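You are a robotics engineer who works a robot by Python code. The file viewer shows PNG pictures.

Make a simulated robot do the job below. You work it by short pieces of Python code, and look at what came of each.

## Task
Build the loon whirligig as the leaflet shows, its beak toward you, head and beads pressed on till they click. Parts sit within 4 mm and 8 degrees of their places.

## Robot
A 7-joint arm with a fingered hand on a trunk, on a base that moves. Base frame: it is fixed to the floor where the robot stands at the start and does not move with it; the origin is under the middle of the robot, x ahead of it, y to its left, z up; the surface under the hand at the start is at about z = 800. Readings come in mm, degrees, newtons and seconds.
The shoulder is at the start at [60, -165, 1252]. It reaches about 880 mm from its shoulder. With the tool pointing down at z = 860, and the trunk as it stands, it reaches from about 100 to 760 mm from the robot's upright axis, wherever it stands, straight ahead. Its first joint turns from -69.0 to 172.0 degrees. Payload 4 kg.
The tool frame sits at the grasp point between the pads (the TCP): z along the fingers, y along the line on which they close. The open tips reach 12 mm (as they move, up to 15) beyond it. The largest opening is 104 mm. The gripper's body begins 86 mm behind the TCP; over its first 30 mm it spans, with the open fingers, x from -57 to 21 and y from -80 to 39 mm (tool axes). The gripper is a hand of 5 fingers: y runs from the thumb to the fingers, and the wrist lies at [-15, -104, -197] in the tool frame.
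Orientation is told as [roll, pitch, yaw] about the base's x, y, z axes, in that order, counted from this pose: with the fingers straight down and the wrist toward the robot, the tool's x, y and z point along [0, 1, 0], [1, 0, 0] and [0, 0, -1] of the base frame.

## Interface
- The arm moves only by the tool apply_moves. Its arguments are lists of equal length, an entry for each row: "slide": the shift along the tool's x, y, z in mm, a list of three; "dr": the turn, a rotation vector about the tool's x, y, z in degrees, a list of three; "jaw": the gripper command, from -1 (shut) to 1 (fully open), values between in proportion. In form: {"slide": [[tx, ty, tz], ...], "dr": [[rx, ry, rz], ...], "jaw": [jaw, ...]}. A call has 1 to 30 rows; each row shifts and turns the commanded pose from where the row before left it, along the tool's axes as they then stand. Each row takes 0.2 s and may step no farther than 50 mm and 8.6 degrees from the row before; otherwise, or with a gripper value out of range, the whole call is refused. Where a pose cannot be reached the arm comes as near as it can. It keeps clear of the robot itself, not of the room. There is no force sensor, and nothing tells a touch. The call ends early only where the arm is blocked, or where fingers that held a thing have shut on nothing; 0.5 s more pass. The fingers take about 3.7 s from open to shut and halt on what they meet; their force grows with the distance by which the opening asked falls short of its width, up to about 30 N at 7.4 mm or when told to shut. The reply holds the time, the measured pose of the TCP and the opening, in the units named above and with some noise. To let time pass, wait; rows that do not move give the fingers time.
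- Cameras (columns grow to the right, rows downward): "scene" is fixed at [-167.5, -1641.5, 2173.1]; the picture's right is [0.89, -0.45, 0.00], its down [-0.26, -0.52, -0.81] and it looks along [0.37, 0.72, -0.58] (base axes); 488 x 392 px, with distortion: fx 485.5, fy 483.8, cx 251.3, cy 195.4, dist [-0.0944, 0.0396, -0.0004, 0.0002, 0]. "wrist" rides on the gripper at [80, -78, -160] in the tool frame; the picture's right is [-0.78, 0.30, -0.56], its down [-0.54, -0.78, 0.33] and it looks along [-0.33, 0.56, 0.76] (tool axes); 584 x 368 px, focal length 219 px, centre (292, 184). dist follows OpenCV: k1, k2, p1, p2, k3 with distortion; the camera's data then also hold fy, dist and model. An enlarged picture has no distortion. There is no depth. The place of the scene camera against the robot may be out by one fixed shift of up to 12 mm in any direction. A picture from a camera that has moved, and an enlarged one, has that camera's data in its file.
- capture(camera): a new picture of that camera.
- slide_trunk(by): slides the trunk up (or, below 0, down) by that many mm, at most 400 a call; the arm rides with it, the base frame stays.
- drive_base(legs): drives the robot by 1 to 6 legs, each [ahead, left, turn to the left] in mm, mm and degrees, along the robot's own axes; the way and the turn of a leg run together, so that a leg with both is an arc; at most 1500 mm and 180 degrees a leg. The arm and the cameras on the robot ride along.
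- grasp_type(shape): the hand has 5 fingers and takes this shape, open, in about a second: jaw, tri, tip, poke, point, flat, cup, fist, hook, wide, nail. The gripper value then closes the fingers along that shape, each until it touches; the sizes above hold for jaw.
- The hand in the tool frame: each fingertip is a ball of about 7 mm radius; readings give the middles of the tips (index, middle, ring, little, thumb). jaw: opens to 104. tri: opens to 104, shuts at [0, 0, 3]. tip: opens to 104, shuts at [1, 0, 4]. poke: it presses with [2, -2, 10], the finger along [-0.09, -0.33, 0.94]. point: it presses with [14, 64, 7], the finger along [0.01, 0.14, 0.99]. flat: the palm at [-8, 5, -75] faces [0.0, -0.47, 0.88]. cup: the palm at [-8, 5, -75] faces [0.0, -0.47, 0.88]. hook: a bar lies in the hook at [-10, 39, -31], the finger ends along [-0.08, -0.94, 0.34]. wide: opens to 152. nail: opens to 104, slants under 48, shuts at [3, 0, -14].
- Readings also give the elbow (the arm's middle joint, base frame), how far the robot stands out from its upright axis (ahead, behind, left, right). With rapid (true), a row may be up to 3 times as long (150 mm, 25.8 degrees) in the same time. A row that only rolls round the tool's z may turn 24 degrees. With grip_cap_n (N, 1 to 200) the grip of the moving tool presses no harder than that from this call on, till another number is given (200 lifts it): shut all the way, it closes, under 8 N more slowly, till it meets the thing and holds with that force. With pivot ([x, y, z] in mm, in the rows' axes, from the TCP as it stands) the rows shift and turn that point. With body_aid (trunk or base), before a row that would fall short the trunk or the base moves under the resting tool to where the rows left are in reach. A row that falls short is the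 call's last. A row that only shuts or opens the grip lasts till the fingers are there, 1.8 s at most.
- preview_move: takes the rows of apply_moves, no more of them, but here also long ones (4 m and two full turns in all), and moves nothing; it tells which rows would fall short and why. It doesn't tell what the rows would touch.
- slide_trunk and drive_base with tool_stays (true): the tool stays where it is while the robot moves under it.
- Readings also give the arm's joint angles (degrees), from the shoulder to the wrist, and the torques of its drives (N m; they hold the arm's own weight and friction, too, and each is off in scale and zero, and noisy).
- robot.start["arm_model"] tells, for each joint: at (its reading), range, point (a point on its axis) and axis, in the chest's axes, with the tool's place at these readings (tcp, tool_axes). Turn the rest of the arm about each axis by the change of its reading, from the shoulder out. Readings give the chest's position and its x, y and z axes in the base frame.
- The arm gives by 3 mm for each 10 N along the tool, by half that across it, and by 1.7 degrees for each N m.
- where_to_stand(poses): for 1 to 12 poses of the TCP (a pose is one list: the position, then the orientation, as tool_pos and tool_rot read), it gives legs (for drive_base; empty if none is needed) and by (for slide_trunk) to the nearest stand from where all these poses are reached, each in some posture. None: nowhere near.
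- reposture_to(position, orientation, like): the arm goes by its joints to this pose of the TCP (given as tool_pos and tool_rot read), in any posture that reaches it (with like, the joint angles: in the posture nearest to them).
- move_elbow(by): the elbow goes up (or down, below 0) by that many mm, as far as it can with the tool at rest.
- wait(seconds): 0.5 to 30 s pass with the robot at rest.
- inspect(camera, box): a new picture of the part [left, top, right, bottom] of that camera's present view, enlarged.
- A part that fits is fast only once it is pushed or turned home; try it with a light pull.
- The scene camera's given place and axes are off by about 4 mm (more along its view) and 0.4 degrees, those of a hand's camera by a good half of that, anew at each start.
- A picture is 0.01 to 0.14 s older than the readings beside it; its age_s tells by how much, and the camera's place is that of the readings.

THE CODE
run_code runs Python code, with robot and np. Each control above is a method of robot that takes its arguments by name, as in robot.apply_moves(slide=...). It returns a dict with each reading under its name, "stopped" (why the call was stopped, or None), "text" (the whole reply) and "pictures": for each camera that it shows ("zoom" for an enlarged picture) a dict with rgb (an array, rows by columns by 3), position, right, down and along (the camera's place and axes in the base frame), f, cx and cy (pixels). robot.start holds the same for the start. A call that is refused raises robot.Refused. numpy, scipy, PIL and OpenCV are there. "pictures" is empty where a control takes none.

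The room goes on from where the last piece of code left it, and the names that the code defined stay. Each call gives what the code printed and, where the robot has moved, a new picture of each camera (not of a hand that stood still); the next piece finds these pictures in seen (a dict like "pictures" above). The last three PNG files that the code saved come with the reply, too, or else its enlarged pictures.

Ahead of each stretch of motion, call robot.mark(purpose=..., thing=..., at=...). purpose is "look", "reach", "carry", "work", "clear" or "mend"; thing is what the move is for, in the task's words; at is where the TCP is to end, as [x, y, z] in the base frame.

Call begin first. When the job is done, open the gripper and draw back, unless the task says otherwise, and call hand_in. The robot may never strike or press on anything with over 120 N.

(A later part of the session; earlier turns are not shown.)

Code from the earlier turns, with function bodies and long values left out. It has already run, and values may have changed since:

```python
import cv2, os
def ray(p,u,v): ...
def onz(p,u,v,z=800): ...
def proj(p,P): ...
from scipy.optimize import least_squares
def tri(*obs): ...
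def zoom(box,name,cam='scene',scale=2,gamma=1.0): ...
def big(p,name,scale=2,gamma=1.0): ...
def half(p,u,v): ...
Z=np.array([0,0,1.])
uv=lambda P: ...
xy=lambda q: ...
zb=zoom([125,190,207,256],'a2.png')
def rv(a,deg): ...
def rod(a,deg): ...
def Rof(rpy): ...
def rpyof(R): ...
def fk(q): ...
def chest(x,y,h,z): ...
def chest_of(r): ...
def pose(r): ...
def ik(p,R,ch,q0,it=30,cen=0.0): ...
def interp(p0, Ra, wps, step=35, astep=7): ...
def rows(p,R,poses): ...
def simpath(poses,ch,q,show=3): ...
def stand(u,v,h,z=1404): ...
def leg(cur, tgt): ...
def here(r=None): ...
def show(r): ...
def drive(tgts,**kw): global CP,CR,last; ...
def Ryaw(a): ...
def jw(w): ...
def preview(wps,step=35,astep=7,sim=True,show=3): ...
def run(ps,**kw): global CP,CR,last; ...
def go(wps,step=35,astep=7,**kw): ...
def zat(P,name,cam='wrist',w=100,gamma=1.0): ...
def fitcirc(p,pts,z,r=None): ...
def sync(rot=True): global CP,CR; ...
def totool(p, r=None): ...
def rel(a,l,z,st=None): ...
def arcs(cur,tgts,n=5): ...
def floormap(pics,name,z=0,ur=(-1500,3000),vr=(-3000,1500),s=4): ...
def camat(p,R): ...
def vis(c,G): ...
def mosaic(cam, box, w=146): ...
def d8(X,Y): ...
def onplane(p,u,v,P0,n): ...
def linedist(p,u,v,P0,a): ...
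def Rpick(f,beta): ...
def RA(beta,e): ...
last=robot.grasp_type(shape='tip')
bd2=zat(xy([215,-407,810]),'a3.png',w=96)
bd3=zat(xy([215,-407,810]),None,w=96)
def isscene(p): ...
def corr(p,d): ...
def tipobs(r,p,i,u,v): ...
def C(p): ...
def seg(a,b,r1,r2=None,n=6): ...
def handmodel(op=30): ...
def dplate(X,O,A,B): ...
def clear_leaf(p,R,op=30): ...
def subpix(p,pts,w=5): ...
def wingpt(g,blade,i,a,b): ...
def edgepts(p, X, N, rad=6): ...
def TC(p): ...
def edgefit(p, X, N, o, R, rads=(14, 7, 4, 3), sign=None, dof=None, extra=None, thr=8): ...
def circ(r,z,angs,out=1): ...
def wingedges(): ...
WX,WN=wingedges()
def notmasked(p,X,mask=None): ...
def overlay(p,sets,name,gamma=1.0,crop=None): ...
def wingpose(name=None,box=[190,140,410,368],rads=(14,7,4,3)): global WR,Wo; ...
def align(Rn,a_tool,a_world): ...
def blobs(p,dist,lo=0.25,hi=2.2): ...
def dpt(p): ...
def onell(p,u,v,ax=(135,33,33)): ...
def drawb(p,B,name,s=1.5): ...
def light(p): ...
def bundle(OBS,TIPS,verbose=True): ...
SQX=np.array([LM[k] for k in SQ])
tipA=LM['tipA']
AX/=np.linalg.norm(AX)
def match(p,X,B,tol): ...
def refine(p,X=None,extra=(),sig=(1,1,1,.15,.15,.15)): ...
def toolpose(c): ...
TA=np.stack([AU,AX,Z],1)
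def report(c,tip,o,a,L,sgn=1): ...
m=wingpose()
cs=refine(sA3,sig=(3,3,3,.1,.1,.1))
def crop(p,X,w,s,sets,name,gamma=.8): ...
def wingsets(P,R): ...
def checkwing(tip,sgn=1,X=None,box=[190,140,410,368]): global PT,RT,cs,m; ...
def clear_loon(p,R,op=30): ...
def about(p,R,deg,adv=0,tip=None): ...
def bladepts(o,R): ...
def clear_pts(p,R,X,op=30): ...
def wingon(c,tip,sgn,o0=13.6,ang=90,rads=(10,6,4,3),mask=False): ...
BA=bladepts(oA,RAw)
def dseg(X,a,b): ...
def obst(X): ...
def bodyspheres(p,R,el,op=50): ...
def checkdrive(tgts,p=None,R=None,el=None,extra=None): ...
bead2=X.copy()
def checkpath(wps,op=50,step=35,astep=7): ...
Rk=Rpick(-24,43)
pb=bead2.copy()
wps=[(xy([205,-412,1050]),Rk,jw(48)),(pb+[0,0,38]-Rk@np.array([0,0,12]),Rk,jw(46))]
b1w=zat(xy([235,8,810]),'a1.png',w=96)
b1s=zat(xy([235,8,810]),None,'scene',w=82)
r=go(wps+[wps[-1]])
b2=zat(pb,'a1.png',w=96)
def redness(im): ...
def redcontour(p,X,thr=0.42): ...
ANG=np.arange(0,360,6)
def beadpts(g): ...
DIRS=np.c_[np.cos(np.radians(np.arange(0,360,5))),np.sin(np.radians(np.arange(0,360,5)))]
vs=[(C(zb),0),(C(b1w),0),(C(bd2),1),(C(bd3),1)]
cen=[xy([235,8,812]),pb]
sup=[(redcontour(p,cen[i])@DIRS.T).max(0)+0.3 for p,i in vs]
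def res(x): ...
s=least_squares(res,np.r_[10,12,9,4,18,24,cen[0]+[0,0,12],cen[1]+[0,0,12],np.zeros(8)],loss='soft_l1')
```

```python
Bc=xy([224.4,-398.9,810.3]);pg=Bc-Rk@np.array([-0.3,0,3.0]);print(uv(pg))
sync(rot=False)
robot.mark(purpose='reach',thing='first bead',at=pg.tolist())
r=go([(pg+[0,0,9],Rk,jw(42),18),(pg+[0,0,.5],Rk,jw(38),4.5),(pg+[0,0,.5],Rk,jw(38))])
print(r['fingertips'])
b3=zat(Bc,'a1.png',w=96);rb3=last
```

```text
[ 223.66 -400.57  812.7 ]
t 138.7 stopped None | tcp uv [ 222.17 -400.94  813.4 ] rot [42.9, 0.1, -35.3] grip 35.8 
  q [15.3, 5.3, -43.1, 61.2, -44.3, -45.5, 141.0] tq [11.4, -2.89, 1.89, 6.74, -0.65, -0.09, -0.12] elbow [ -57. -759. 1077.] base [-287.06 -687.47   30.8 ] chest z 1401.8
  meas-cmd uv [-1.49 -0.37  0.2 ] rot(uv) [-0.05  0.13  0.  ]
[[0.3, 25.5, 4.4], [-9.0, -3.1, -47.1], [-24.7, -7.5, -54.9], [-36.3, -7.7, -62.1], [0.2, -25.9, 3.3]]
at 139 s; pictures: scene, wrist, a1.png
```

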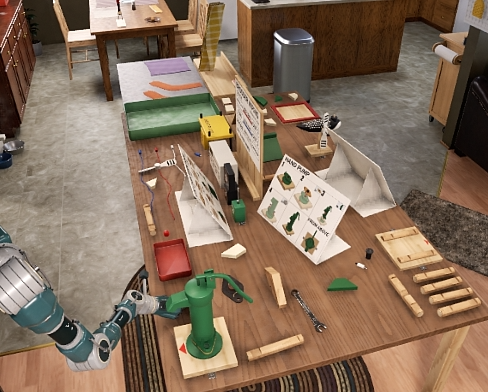

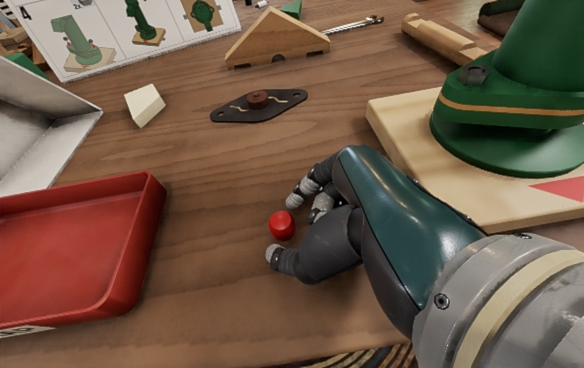

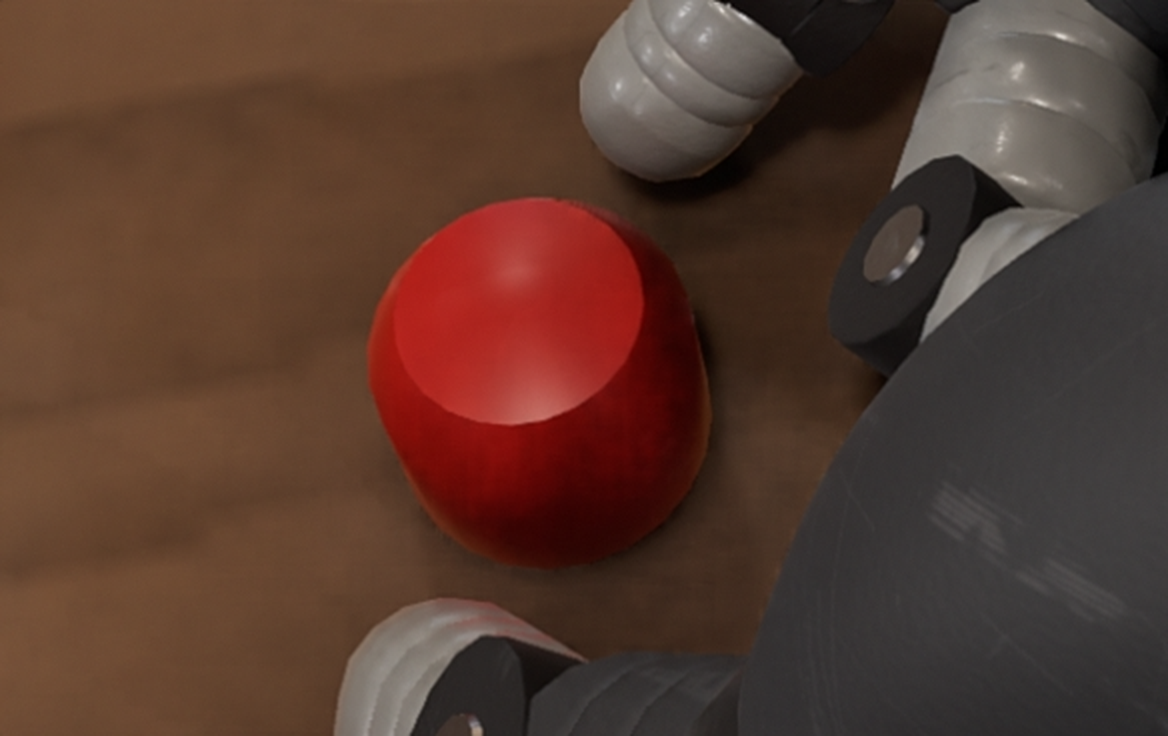

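```python
P,R=pose(last);t=TC(b3)
def frame(a,x=(0,1,0)):
    a=np.array(a)/np.linalg.norm(a);x=np.array(x,float);x=x-a*(x@a);x/=np.linalg.norm(x);return np.stack([x,np.cross(a,x),a],1)
BR=frame(R.T@Z);Bo=R.T@(onz(C(b3),519,309,820)-P)
Bo=onplane(t,519,309,Bo,BR[:,2])
X,N=circ(9,0,range(0,360,5))
o,_,e,n=edgefit(t,X,N,Bo,BR,rads=(8,5,3),dof=np.eye(6)[:3],thr=3,sign=-np.ones(len(X)));print(Bo,o,e,n,'world',uv(P+R@o),'pinch pt',o-9.7*BR[:,2])
Bo=o
# profile from silhouette
sil=np.array([(368,365),(372,325),(392,278),(415,252),(590,205),(640,232),(670,263),(690,310),(705,375),(710,415),(704,460),(680,503),(640,541),(600,561),(555,569),(505,564),(465,547),(435,520),(410,478),(385,425),(372,390)],float)
def res(x):
    from scipy.spatial import ConvexHull
    q=proj(t,Bo+beadpts([x[0],x[1],9,x[2],x[3],20])@BR.T);E=ConvexHull(q).equations
    return np.r_[(sil@E[:,:2].T+E[:,2]).max(1),(x-[11,12,2.6,14.6])/1.5]
s=least_squares(res,[11,12,2.6,14.6]);print(s.x,s.fun.round(1))
BG=np.array([s.x[0],s.x[1],9,s.x[2],s.x[3],20])
overlay(t,[(Bo+beadpts(BG)@BR.T,(0,255,0))],'a1.png')
```

```text
[ 7.37  1.02 -2.16] [ 7.28  1.2  -1.77] 0.29237370433961946 67 world [ 224.96 -397.67  819.65] pinch pt [0.67 1.22 5.33]
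[11.23 11.9   1.61 15.1 ] [ 0.5  0.8  1.4  0.  -0.5 -2.  -0.7  0.5  0.3 -0.5  1.   0.2  0.3  0.1 -0.3 -0.3 -0.1 -0.7 -0.3  0.3  0.1  0.2 -0.1 -0.7  0.3]
at 139 s; pictures: a1.png
```

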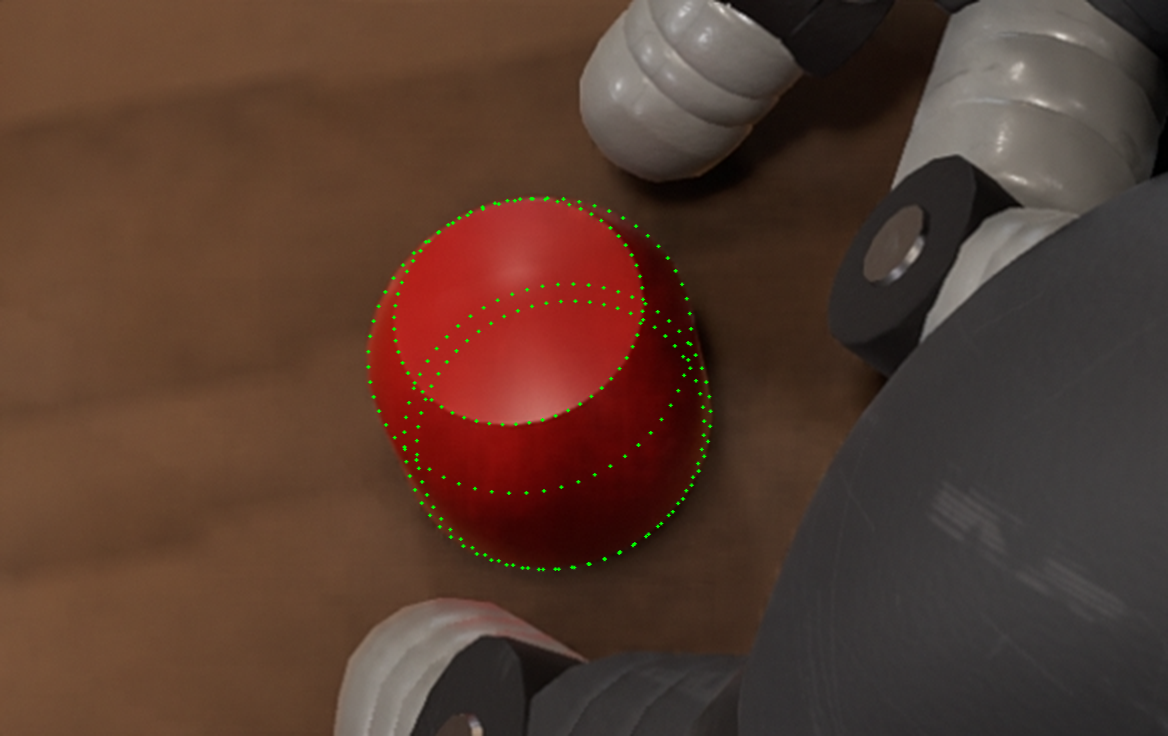

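```python
pg2=CP+CR@np.array([0.8,1.1,1.7])
r=go([(pg2,CR,jw(33)),(pg2,CR,jw(30)),(pg2,CR,-1)],grip_cap_n=18)
print(r['fingertips'])
def beadedges(t,o,R):
    from scipy.spatial import ConvexHull
    r0,Rr,r3,z1,z2,Hb=BG;Xs=[];Ns=[]
    for r_,z in ((r3,0),(Rr,z2-Hb),(Rr,z1-Hb),(r0,-Hb)):
        x,n=circ(r_,z,range(0,360,4));Xs.append(x);Ns.append(n)
    X=np.concatenate(Xs);N=np.concatenate(Ns);hv=ConvexHull(proj(t,o+X@R.T)).vertices
    idx=sorted(set(hv)|set(range(90)));X=X[idx];N=N[idx]
    c=R.T@(t['position']-o);a0=np.degrees(np.arctan2(c[1],c[0]));da=np.degrees(np.arccos(Rr/np.hypot(*c[:2])))
    for a in (a0-da,a0+da):
        for z in np.linspace(z1,z2,12)-Hb:
            x,n=circ(Rr,z,[a]);n[0,3:]=x[0]+[0,0,.2];X=np.r_[X,x];N=np.r_[N,n]
    return X,N
def beadpose(name=None,rads=(24,14,8,5,3),dof=None,p=None):
    global Bo,BR
    p=p or zoom([236,194,332,254],None,'wrist');t=TC(p);o,R=Bo,BR;rd=redness(p['rgb'])
    for k,rad in enumerate(rads):
        X,N=beadedges(t,o,R);q=proj(t,o+X@R.T)
        ok=np.array([cv2.pointPolygonTest(THUMB,(float(u),float(v)),True)<-8 for u,v in q])
        o,R,e,n=edgefit(t,X[ok],N[ok],o,R,rads=(rad,),dof=(np.eye(6)[:3] if k<2 else np.r_[np.eye(6)[:3],np.c_[np.zeros((2,3)),R.T[:2]]]) if dof is None else dof,thr=3)
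    print('bead in tool',o,'axis',R[:,2]*100,'change',o-Bo,np.degrees(np.cross(BR[:,2],R[:,2])),'mouth',o-20*R[:,2],'med',e,n);Bo,BR=o,R
    if name: overlay(t,[(o+X[ok]@R.T,(0,255,0))],name,.8)
    return p
THUMB=np.array([(330,736),(340,560),(400,480),(500,470),(600,520),(700,560),(800,736)],np.float32)
Bo=Bo-[0.8,1.1,1.7]
b4=beadpose('a1.png');rb4=last;print(pose(last)[1].T@Z*100)
```

```text
t 140.4 stopped None | tcp uv [ 224.25 -400.63  812.2 ] rot [42.9, 0.1, -35.3] grip 22.4 
  q [15.6, 5.1, -43.0, 60.6, -44.3, -45.2, 141.0] tq [11.36, -2.7, 1.88, 6.72, -0.72, -0.08, -0.06] elbow [ -52. -756. 1081.] base [-287.06 -687.47   30.8 ] chest z 1401.8
  meas-cmd uv [-1.12 -1.2  -0.3 ] rot(uv) [-0.05  0.13  0.  ]
[[0.2, 16.9, 2.8], [-9.4, -3.5, -54.1], [-25.4, -7.0, -61.0], [-36.3, -7.6, -66.7], [-0.5, -15.0, 1.8]]
bead in tool [ 6.55  2.61 -4.68] axis [ 68.28   2.47 -73.02] change [ 0.08  2.51 -1.2 ] [ 1.11 -0.18  1.03] mouth [-7.1   2.12  9.93] med 0.4815774781672208 165
[ 68.07  -0.17 -73.25]
at 140 s; pictures: scene, wrist, a1.png
```

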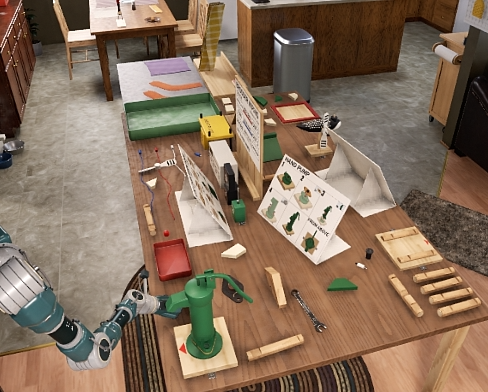

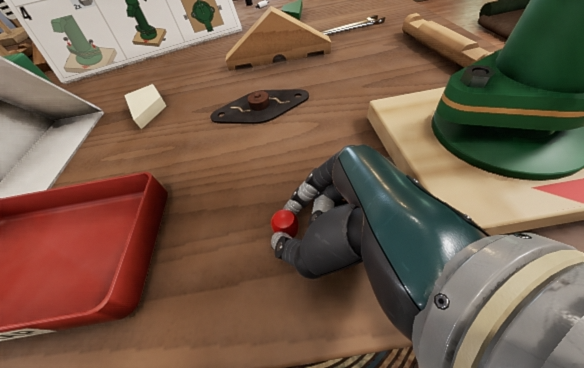

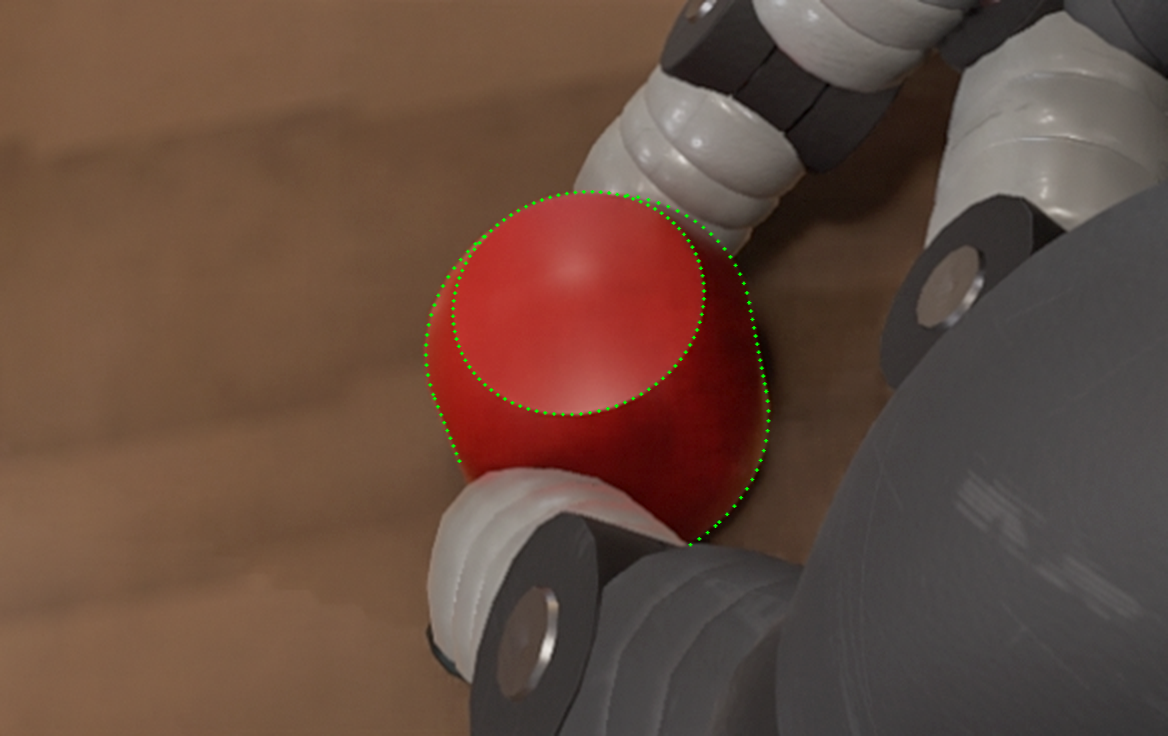

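```python
stA=(1640,10,150)
Rrel=rv(Z,here()[2]-stA[2])@RA(43,42)
wps=[(CP+[0,0,24],CR,-1,8),(xy([212,-405,930]),CR,-1,32),(rel(520,-30,1090),Rrel,-1)]
checkpath(wps);preview(wps,show=30)
tg=[(-200,-1010,95),(100,-1160,155),(1290,-1160,150),(1570,-1040,146),(1700,-760,144),stA]
arcs(here(),tg)
checkdrive(tg,wps[-1][0],Rrel,rel(140,-310,1105))
```

```text
{'pump': (73, [201.0, -417.0, 976.0])}
0 tcp [ 225. -399.  821.] q [ 13.   7. -43.  68. -43. -48. 138.] err 0.0 elbow [ -43. -767. 1068.] wrist [  71. -490.  954.]
19 tcp [ 175. -447. 1090.] q [ 21.  28. -71. 114. -66. -78.  58.] err 0.0 elbow [  41. -852. 1110.] wrist [ -28. -539. 1110.]
20 every row is in reach
fingertips at the last pose, as now bent (base frame): [[92.0, -463.0, 1102.0], [35.0, -477.0, 1117.0], [30.0, -492.0, 1126.0], [26.0, -500.0, 1134.0], [78.0, -479.0, 1079.0]]
[-260.9, -236.6, 64.2] [(-300, -757, 43), (-297, -827, 56), (-279, -895, 69), (-246, -957, 82), (-200, -1010, 95)]
[-308.9, -167.2, 60.0] [(-155, -1064, 107), (-101, -1108, 119), (-38, -1139, 131), (30, -1157, 143), (100, -1160, 155)]
[-1055.9, -549.7, -5.0] [(338, -1152, 154), (576, -1148, 153), (814, -1148, 152), (1052, -1152, 151), (1290, -1160, 150)]
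[-173.9, -250.2, -4.0] [(1345, -1134, 149), (1401, -1110, 148), (1457, -1086, 148), (1513, -1062, 147), (1570, -1040, 146)]
[54.1, -303.9, -2.0] [(1595, -984, 146), (1621, -927, 145), (1647, -871, 145), (1673, -816, 144), (1700, -760, 144)]
[469.9, -613.4, 6.0] [(1694, -606, 145), (1686, -451, 146), (1674, -297, 148), (1658, -143, 149), (1640, 10, 150)]
{'pump': (83, [278.0, -1153.0]), 'cabin': (369, [-290.0, -696.0]), 'cabinG': (465, [-290.0, -696.0]), 'loonleaf': (92, [1683.0, -413.0]), 'wingA': (124, [1640.0, 10.0]), 'board': (474, [1640.0, 10.0]), 'wall': (716, [39.0, -1158.0])} axis to table 305
at 140 s; pictures: scene, wrist
```

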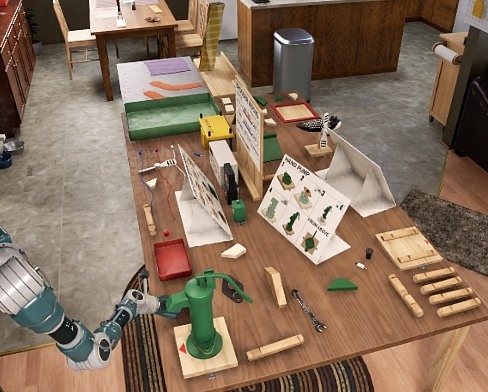

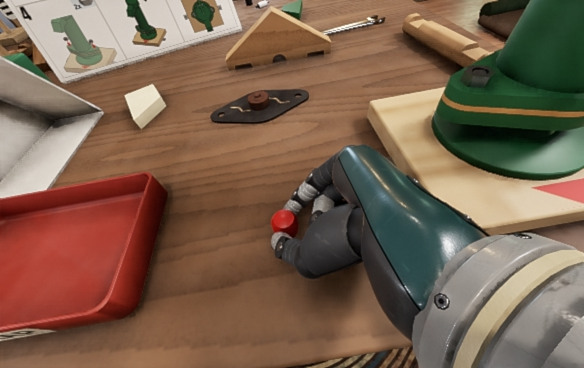

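```python
robot.mark(purpose='carry',thing='first bead',at=tipA.tolist())
r=go(wps,astep=8)
print(r['fingertips'])
b5=beadpose('a1.png')
checkdrive(tg)
P,R=pose(last)
sz=zat(P,'a2.png','scene',w=82)
```

```text
t 144.5 stopped None | tcp uv [ 174.23 -446.31 1090.6 ] rot [-47.1, -47.8, 49.9] grip 20.4 
  q [22.9, 27.5, -71.3, 110.7, -64.1, -77.3, 59.7] tq [10.52, -0.9, 4.75, 5.99, -1.15, -0.07, 0.0] elbow [  28. -850. 1118.] base [-287.06 -687.47   30.8 ] chest z 1403.7
  meas-cmd uv [-0.73  0.67  0.6 ] rot(uv) [-0.21  0.04 -0.25]
[[0.1, 17.2, 4.0], [-8.7, -2.9, -59.1], [-26.3, -3.4, -66.7], [-37.0, -5.1, -70.0], [0.6, -16.2, 2.9]]
bead in tool [ 6.65  1.96 -3.89] axis [ 68.51   0.84 -72.84] change [ 0.09 -0.66  0.79] [-0.68 -0.16 -0.64] mouth [-7.06  1.79 10.68] med 0.560999981850086 162
{'pump': (72, [338.0, -1152.0]), 'cabin': (369, [-290.0, -696.0]), 'cabinG': (465, [-290.0, -696.0]), 'loonleaf': (92, [1683.0, -413.0]), 'wingA': (124, [1640.0, 10.0]), 'board': (474, [1640.0, 10.0]), 'wall': (716, [39.0, -1158.0])} axis to table 305
at 144 s; pictures: scene, wrist, a1.png, a2.png
```

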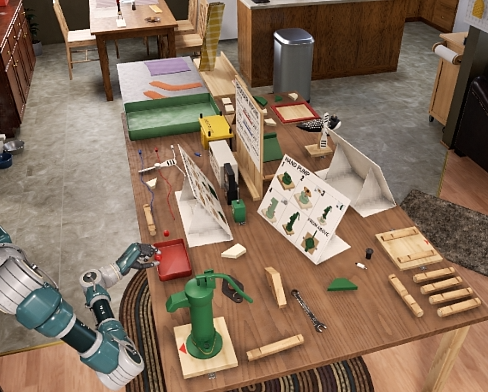

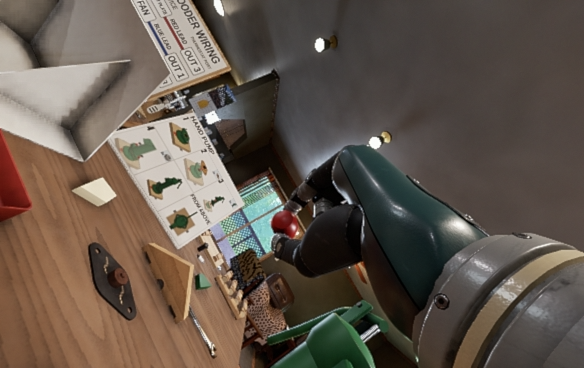

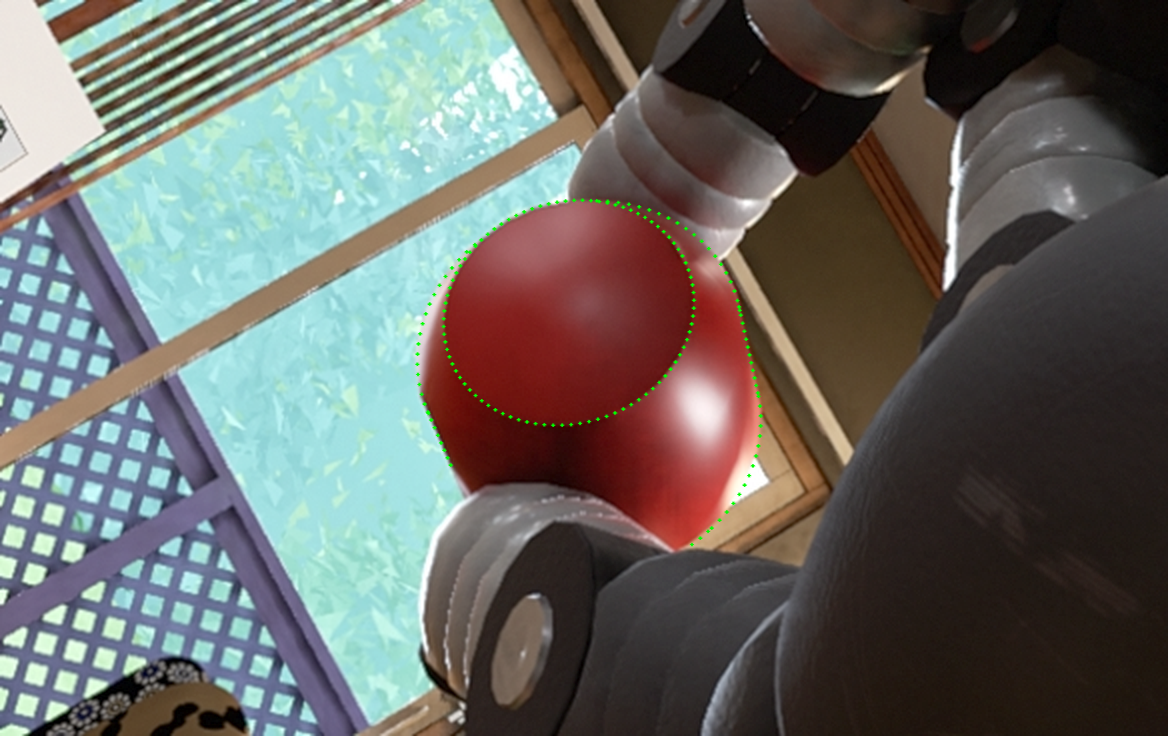

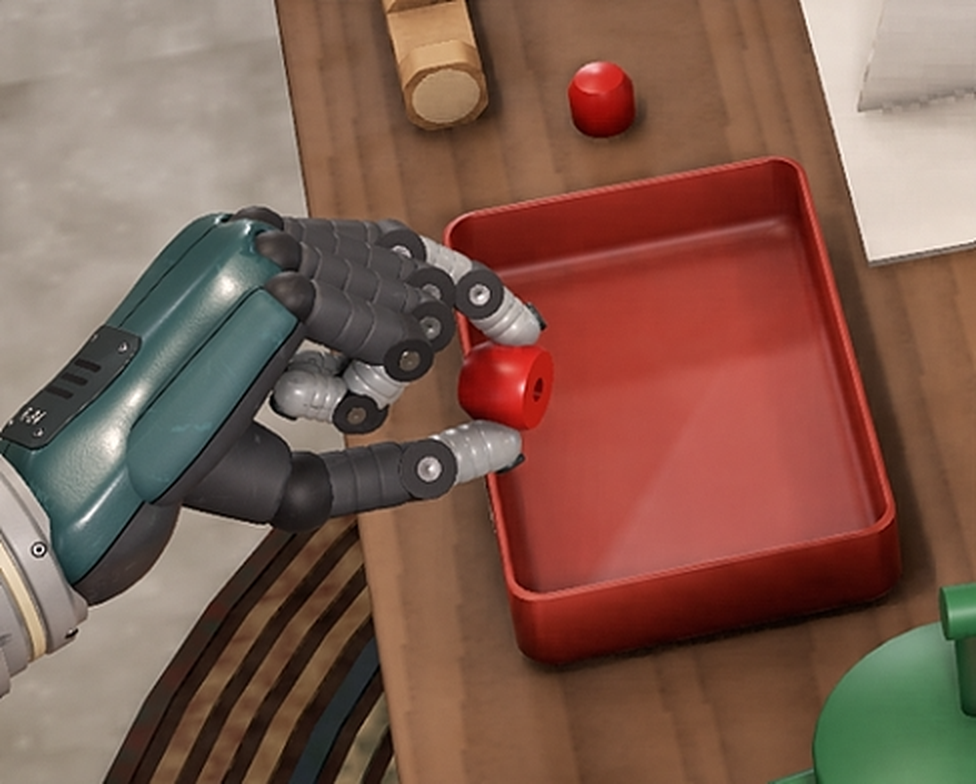

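```python
r=drive(tg)
b5=beadpose()
sync()
Ra=align(RA(43,44),-BR[:,2],AX);mouth=Bo-20*BR[:,2]
pin=tipA-Ra@mouth;print(uv(pin))
wps=[(pin-AX*9+xy([16,0,34]),Ra,-1)]
print([(float(clear_leaf(p,R,24)[0]),clear_pts(p,R,BA,24)) for p,R,j in interp(CP,CR,wps+[(pin-AX*4,Ra,-1),(pin+AX*12,Ra,-1)],20)])
preview(wps+[(pin-AX*4,Ra,-1),(pin+AX*12,Ra,-1)],show=30)
sz=zat(tipA,'a1.png','scene',w=82,gamma=0.8)
oA,RAw=wingon(refine(sz,sig=(3,3,3,.1,.1,.1)),tipA,1)
```

```text
[[-260.9, -236.6, 64.2], [-308.9, -167.2, 60.0], [-1055.9, -549.7, -5.0], [-173.9, -250.2, -4.0], [54.1, -303.9, -2.0], [469.9, -613.4, 6.0]]
t 164.2 stopped None | tcp uv [1190.91  320.87 1090.3 ] rot [-46.8, -47.9, 169.8] grip 21.3 
  q [22.9, 27.4, -71.2, 110.6, -64.1, -77.3, 59.8] tq [9.89, 0.01, 4.31, 6.71, -1.22, -0.15, -0.09] elbow [1614.  400. 1118.] base [1631.44   45.86  151.  ] chest z 1402.5
bead in tool [ 7.09  3.13 -4.24] axis [ 68.22   1.86 -73.09] change [ 0.44  1.17 -0.35] [0.43 0.22 0.4 ] mouth [-6.55  2.76 10.38] med 0.8185204808928058 167
[1143.2   393.87  959.57]
[(88.8, 96.1), (81.0, 84.0), (74.1, 73.4), (67.5, 63.2), (61.7, 53.0), (55.9, 42.8), (51.4, 31.4), (39.8, 23.3), (28.1, 20.0), (37.4, 4.1)]
0 tcp [1183.  337. 1066.] q [ 22.  29. -72. 110. -66. -77.  63.] err 0.0 elbow [1607.  414. 1113.] wrist [1364.  207. 1087.]
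6 tcp [1143.  406.  960.] q [ 25.  26. -73.  83. -70. -67.  83.] err 0.0 elbow [1584.  411. 1114.] wrist [1324.  276.  984.]
7 every row is in reach
fingertips at the last pose, as now bent (base frame): [[1186.0, 178.0, 970.0], [1229.0, 131.0, 990.0], [1243.0, 135.0, 1001.0], [1252.0, 138.0, 1008.0], [1210.0, 174.0, 948.0]]
 refine n 29 d [ 0.16 -0.19  0.31  0.   -0.01  0.02] rms px 0.1257663942264281
wing outer face in from tip 13.754574099930627 blade elev 89.88330007392655 0.430029375713295 120
at 164 s; pictures: scene, wrist, a1.png
```

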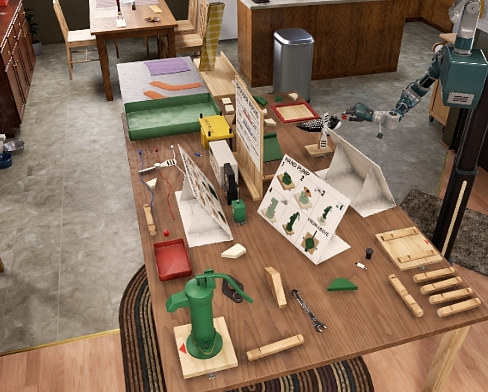

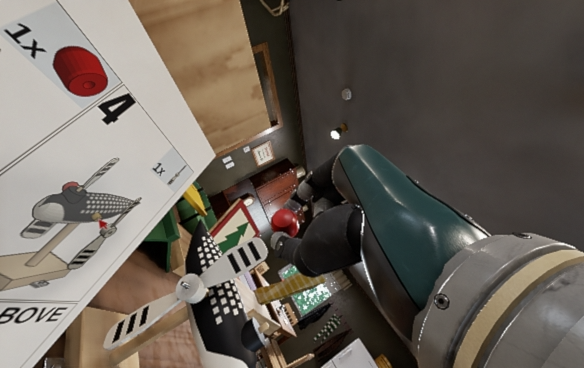

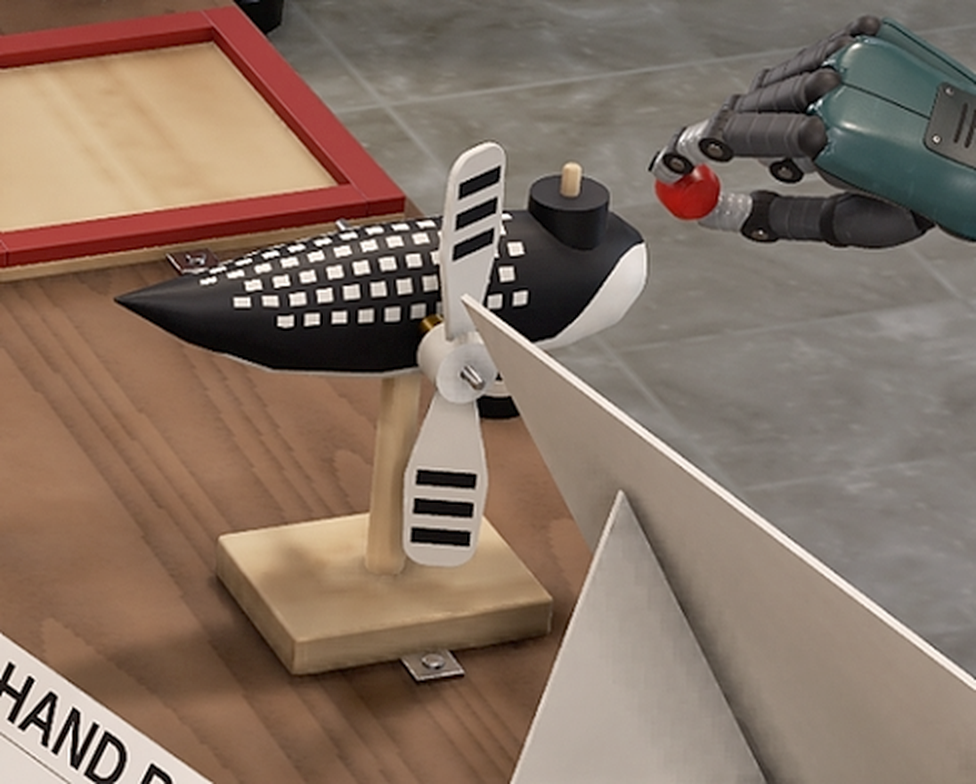

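```python
robot.mark(purpose='carry',thing='first bead',at=(pin+AX*12).tolist())
r=go(wps+[wps[-1]],step=25)
print(r['fingertips'])
def refine2(m,oW,RW,X=None,mask=None):
    # camera pose from the white squares and the mounted wing's stripes
    c=refine(m,X);ok=(np.arange(len(WX))<120)&notmasked(c,oW+WX@RW.T,mask)
    o,R,e,n=edgefit(c,WX[ok],WN[ok],oW,RW,sign=np.ones(ok.sum()),rads=(8,4,3),dof=np.eye(6)[:3],thr=15)
    print(' by wing stripes: shift',(oW-o)@TA,e,n);c2=dict(c);c2['position']=c['position']+oW-o;return c,c2
HM3=np.array([(270,210),(283,205),(300,180),(345,146),(370,147),(410,180),(488,235),(584,248),(584,368),(412,368),(412,340),(380,308),(362,264),(312,285),(268,260)],np.float32)
def beadsets(P,R): return [(P+(Bo+beadpts(BG)[::2]@BR.T)@R.T,(0,255,0))]
def checkbead(tip,oW,RW,sgn=1,X=None,box=[150,130,410,368]):
    global m,cs,PT,RT,szb
    beadpose('a3.png');m=mosaic('wrist',box,w=110);c,c2=refine2(m,oW,RW,X,HM3)
    report(c,tip,Bo,BR[:,2],20,sgn);PT,RT=report(c2,tip,Bo,BR[:,2],20,sgn)
    ax=np.array([tip+sgn*AX*t for t in np.arange(0,14,3)])
    overlay(c2,[(ax,(0,255,255)),(SQX if X is None else X,(255,0,255)),(oW+WX@RW.T,(255,0,0))],'a2.png',.8)
    szb=zat(tip,None,'scene',w=82);cs=refine(szb,sig=(3,3,3,.1,.1,.1))
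    crop(cs,(tip+PT)/2,90,5,beadsets(PT,RT)+[(ax,(0,255,255))],'a1.png')
checkbead(tipA,oA,RAw)
```

```text
t 165.7 stopped None | tcp uv [1158.33  384.93  993.5 ] rot [-48.3, -45.9, 171.3] grip 21.3 
  q [24.7, 27.0, -71.6, 88.7, -67.7, -67.8, 77.7] tq [11.08, 0.75, 5.09, 5.68, -0.91, -0.32, -0.03] elbow [1602.  400. 1123.] base [1631.4    46.06  151.  ] chest z 1402.9
  meas-cmd uv [-1.    0.06 -0.07] rot(uv) [ 0.16 -0.08  0.11]
[[1.3, 18.4, 3.6], [-8.7, -2.9, -59.1], [-26.3, -3.4, -66.7], [-37.0, -5.1, -70.0], [-0.3, -14.9, 1.8]]
bead in tool [ 7.    3.26 -4.01] axis [ 67.87   2.07 -73.42] change [-0.09  0.13  0.23] [0.08 0.28 0.08] mouth [-6.57  2.85 10.67] med 0.5387849425655653 165
 refine n 14 d [-0.81  0.52  0.06 -0.08 -0.04  0.02] rms px 0.17427910532785948
 by wing stripes: shift [-0.04 -0.48  0.89] 0.34777385494097934 60
 mouth-tip (u,axial,z) [15.19 -7.98 32.68] outer [ 15.24 -27.98  32.74] tilt deg [-0.13 -0.15]
 mouth-tip (u,axial,z) [15.15 -8.46 33.58] outer [ 15.2  -28.46  33.63] tilt deg [-0.13 -0.15]
 refine n 29 d [ 0.16 -0.27  0.24  0.   -0.01  0.03] rms px 0.1421530614659218
at 166 s; pictures: scene, wrist, a3.png, a2.png, a1.png
```

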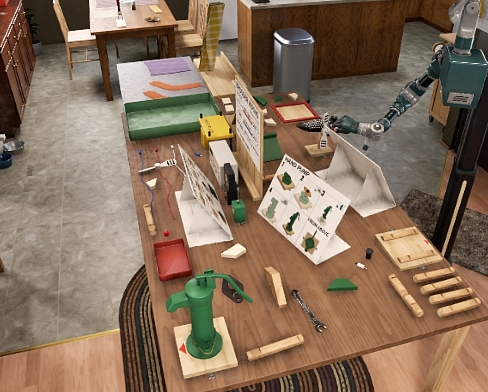

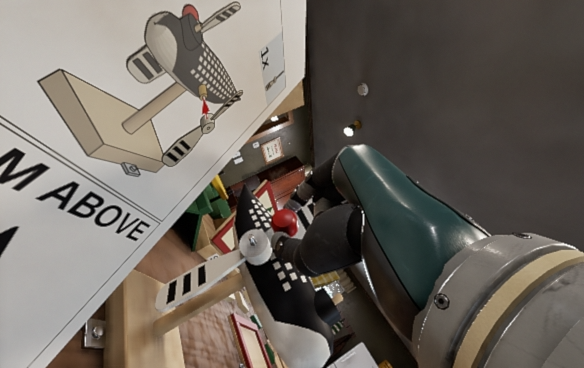

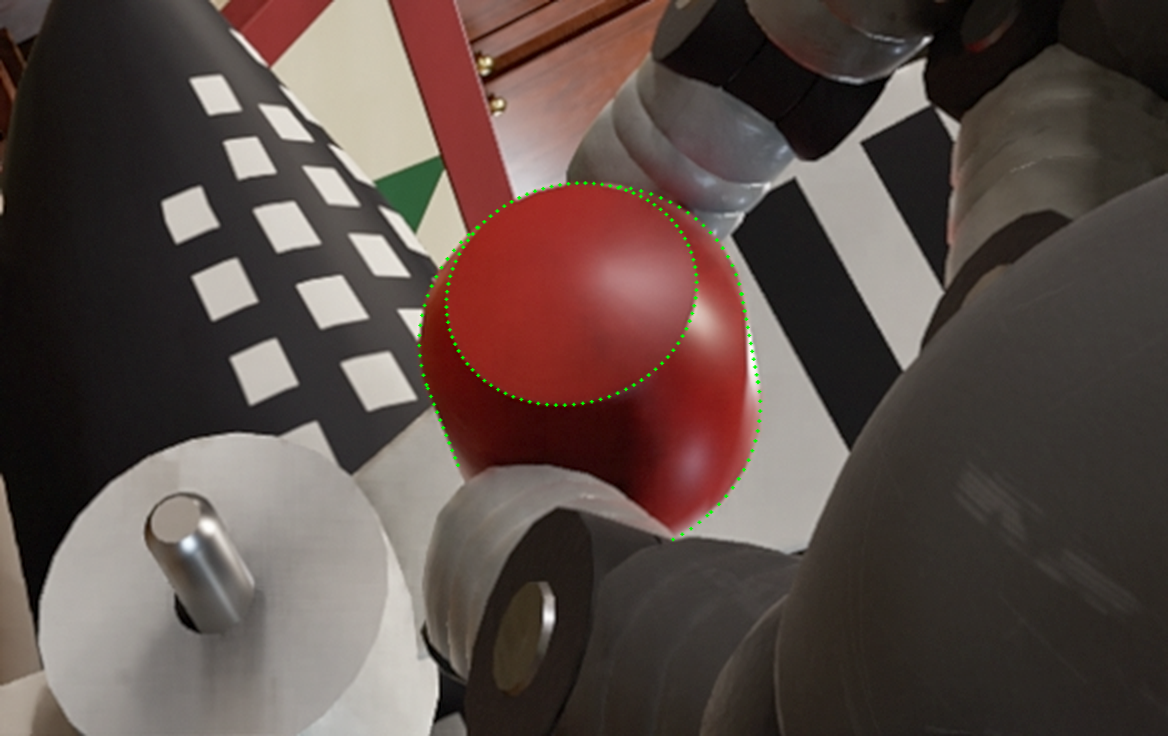

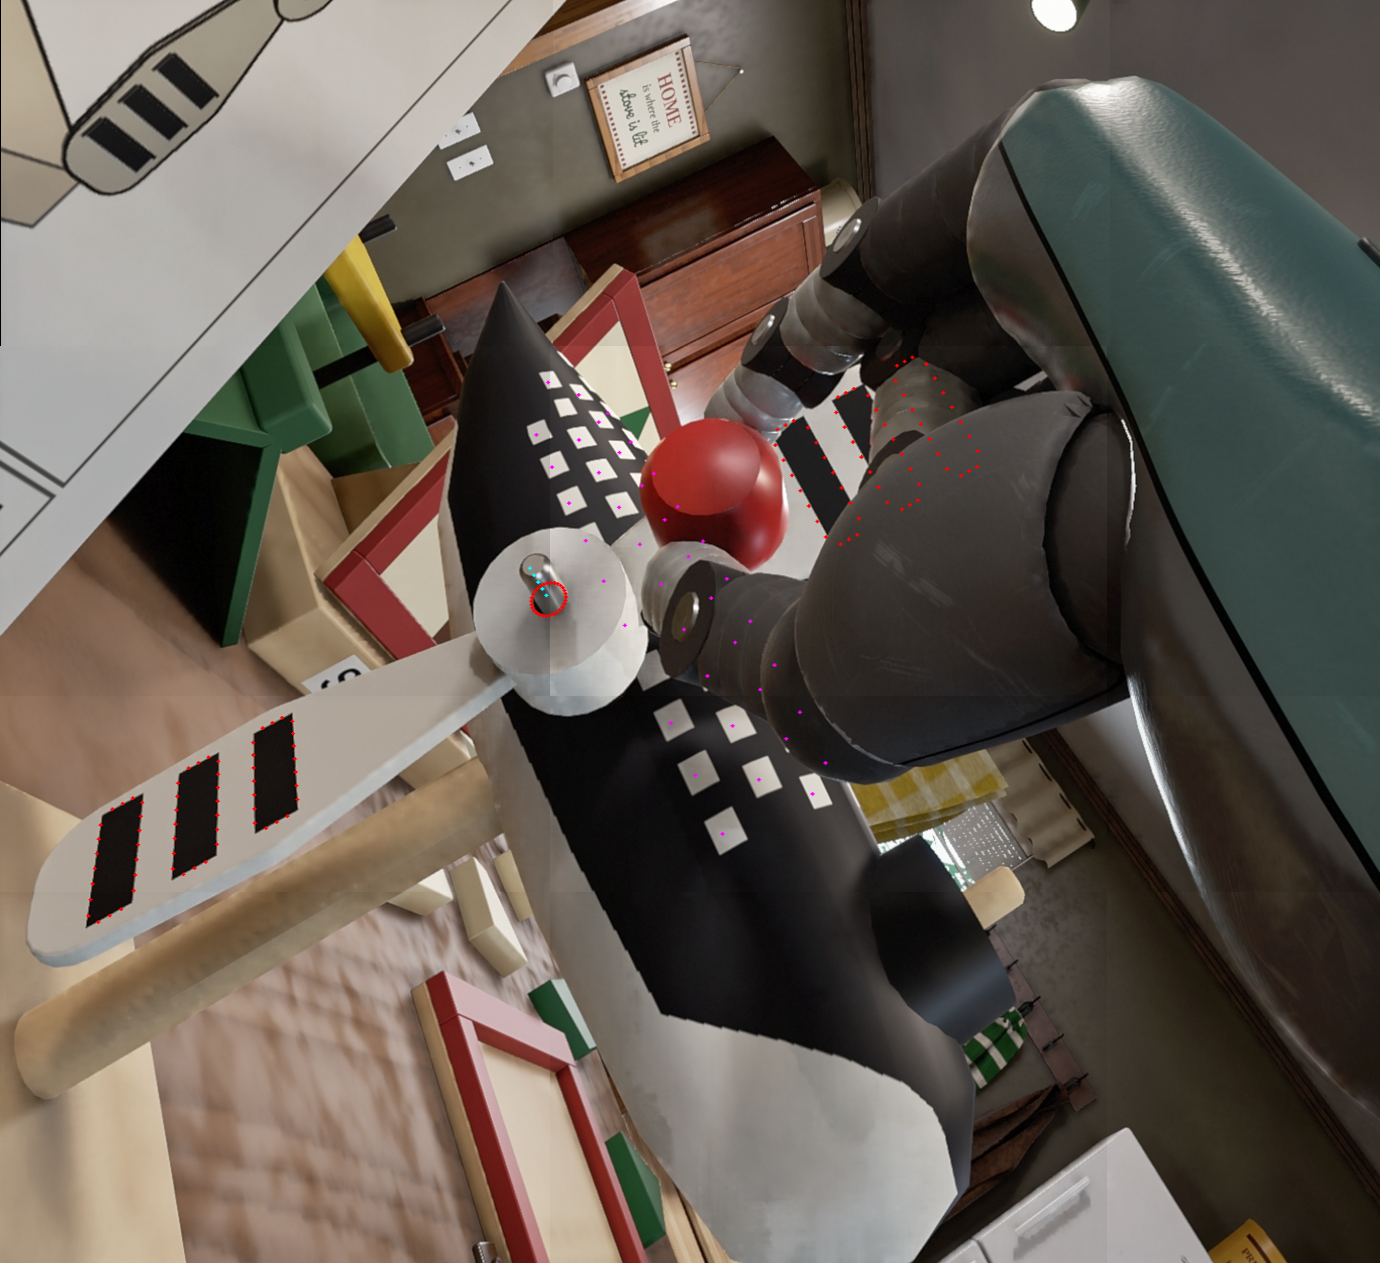

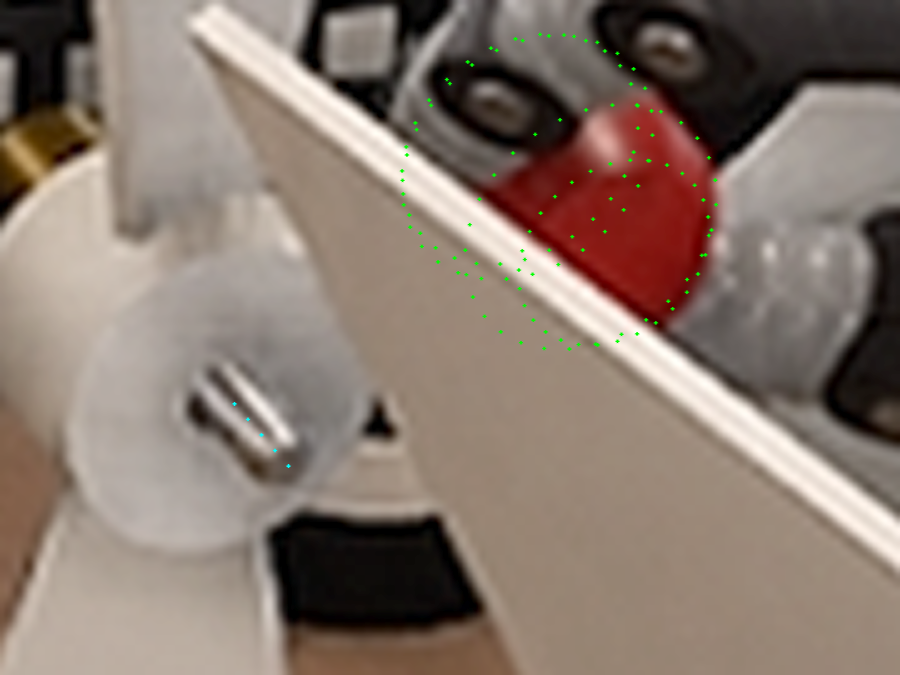

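```python
c,c2=refine2(m,oA,RAw,None,HM3);oA2=oA-(c2['position']-c['position'])
pz=zoom([236,194,332,254],None,'wrist');cz=dict(c);cz.update({k:pz[k] for k in ('f','cx','cy','rgb')});print(proj(cz,tipA))
t1=CP+TA@np.array([-15.1,5,-32.7])
r=go([(t1+TA@np.array([2,-1,4]),CR,-1,15),(t1,CR,-1,2.5),(t1,CR,-1)])
print(r['fingertips'])
checkbead(tipA,oA2,RAw)
```

```text
refine n 14 d [-0.81  0.52  0.06 -0.08 -0.04  0.02] rms px 0.17427910532785948
 by wing stripes: shift [-0.04 -0.48  0.89] 0.34777385494097934 60
[[176.37 518.36]]
t 167.0 stopped None | tcp uv [1143.84  390.6   961.2 ] rot [-48.3, -45.9, 171.3] grip 21.3 
  q [25.4, 23.2, -72.1, 78.9, -70.7, -66.0, 83.7] tq [12.24, -0.5, 4.61, 5.58, -0.98, -0.43, -0.04] elbow [1588.  386. 1118.] base [1631.4    46.06  151.  ] chest z 1402.9
  meas-cmd uv [-0.32  0.94  0.33] rot(uv) [ 0.16 -0.08  0.11]
[[1.3, 18.4, 3.6], [-8.7, -2.9, -59.1], [-26.3, -3.4, -66.7], [-37.0, -5.1, -70.0], [-0.3, -14.9, 1.8]]
bead in tool [ 7.23  3.07 -4.43] axis [ 67.92   2.41 -73.35] change [ 0.23 -0.19 -0.42] [ 0.15 -0.05  0.13] mouth [-6.36  2.59 10.24] med 0.6842743078958919 168
 refine n 4 d [ 0.32  2.32  0.42 -0.05  0.04  0.  ] rms px 0.7703696782659863
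 by wing stripes: shift [ 0.21 -0.01 -0.09] 0.21403353656930968 60
 mouth-tip (u,axial,z) [ 1.   -3.05  0.54] outer [  0.95 -23.05   0.63] tilt deg [ 0.14 -0.27]
 mouth-tip (u,axial,z) [ 1.21 -3.07  0.45] outer [  1.16 -23.07   0.54] tilt deg [ 0.14 -0.27]
 refine n 30 d [ 0.19 -0.24  0.33  0.   -0.01  0.02] rms px 0.1288002186913283
at 167 s; pictures: scene, wrist, a3.png, a2.png, a1.png
```

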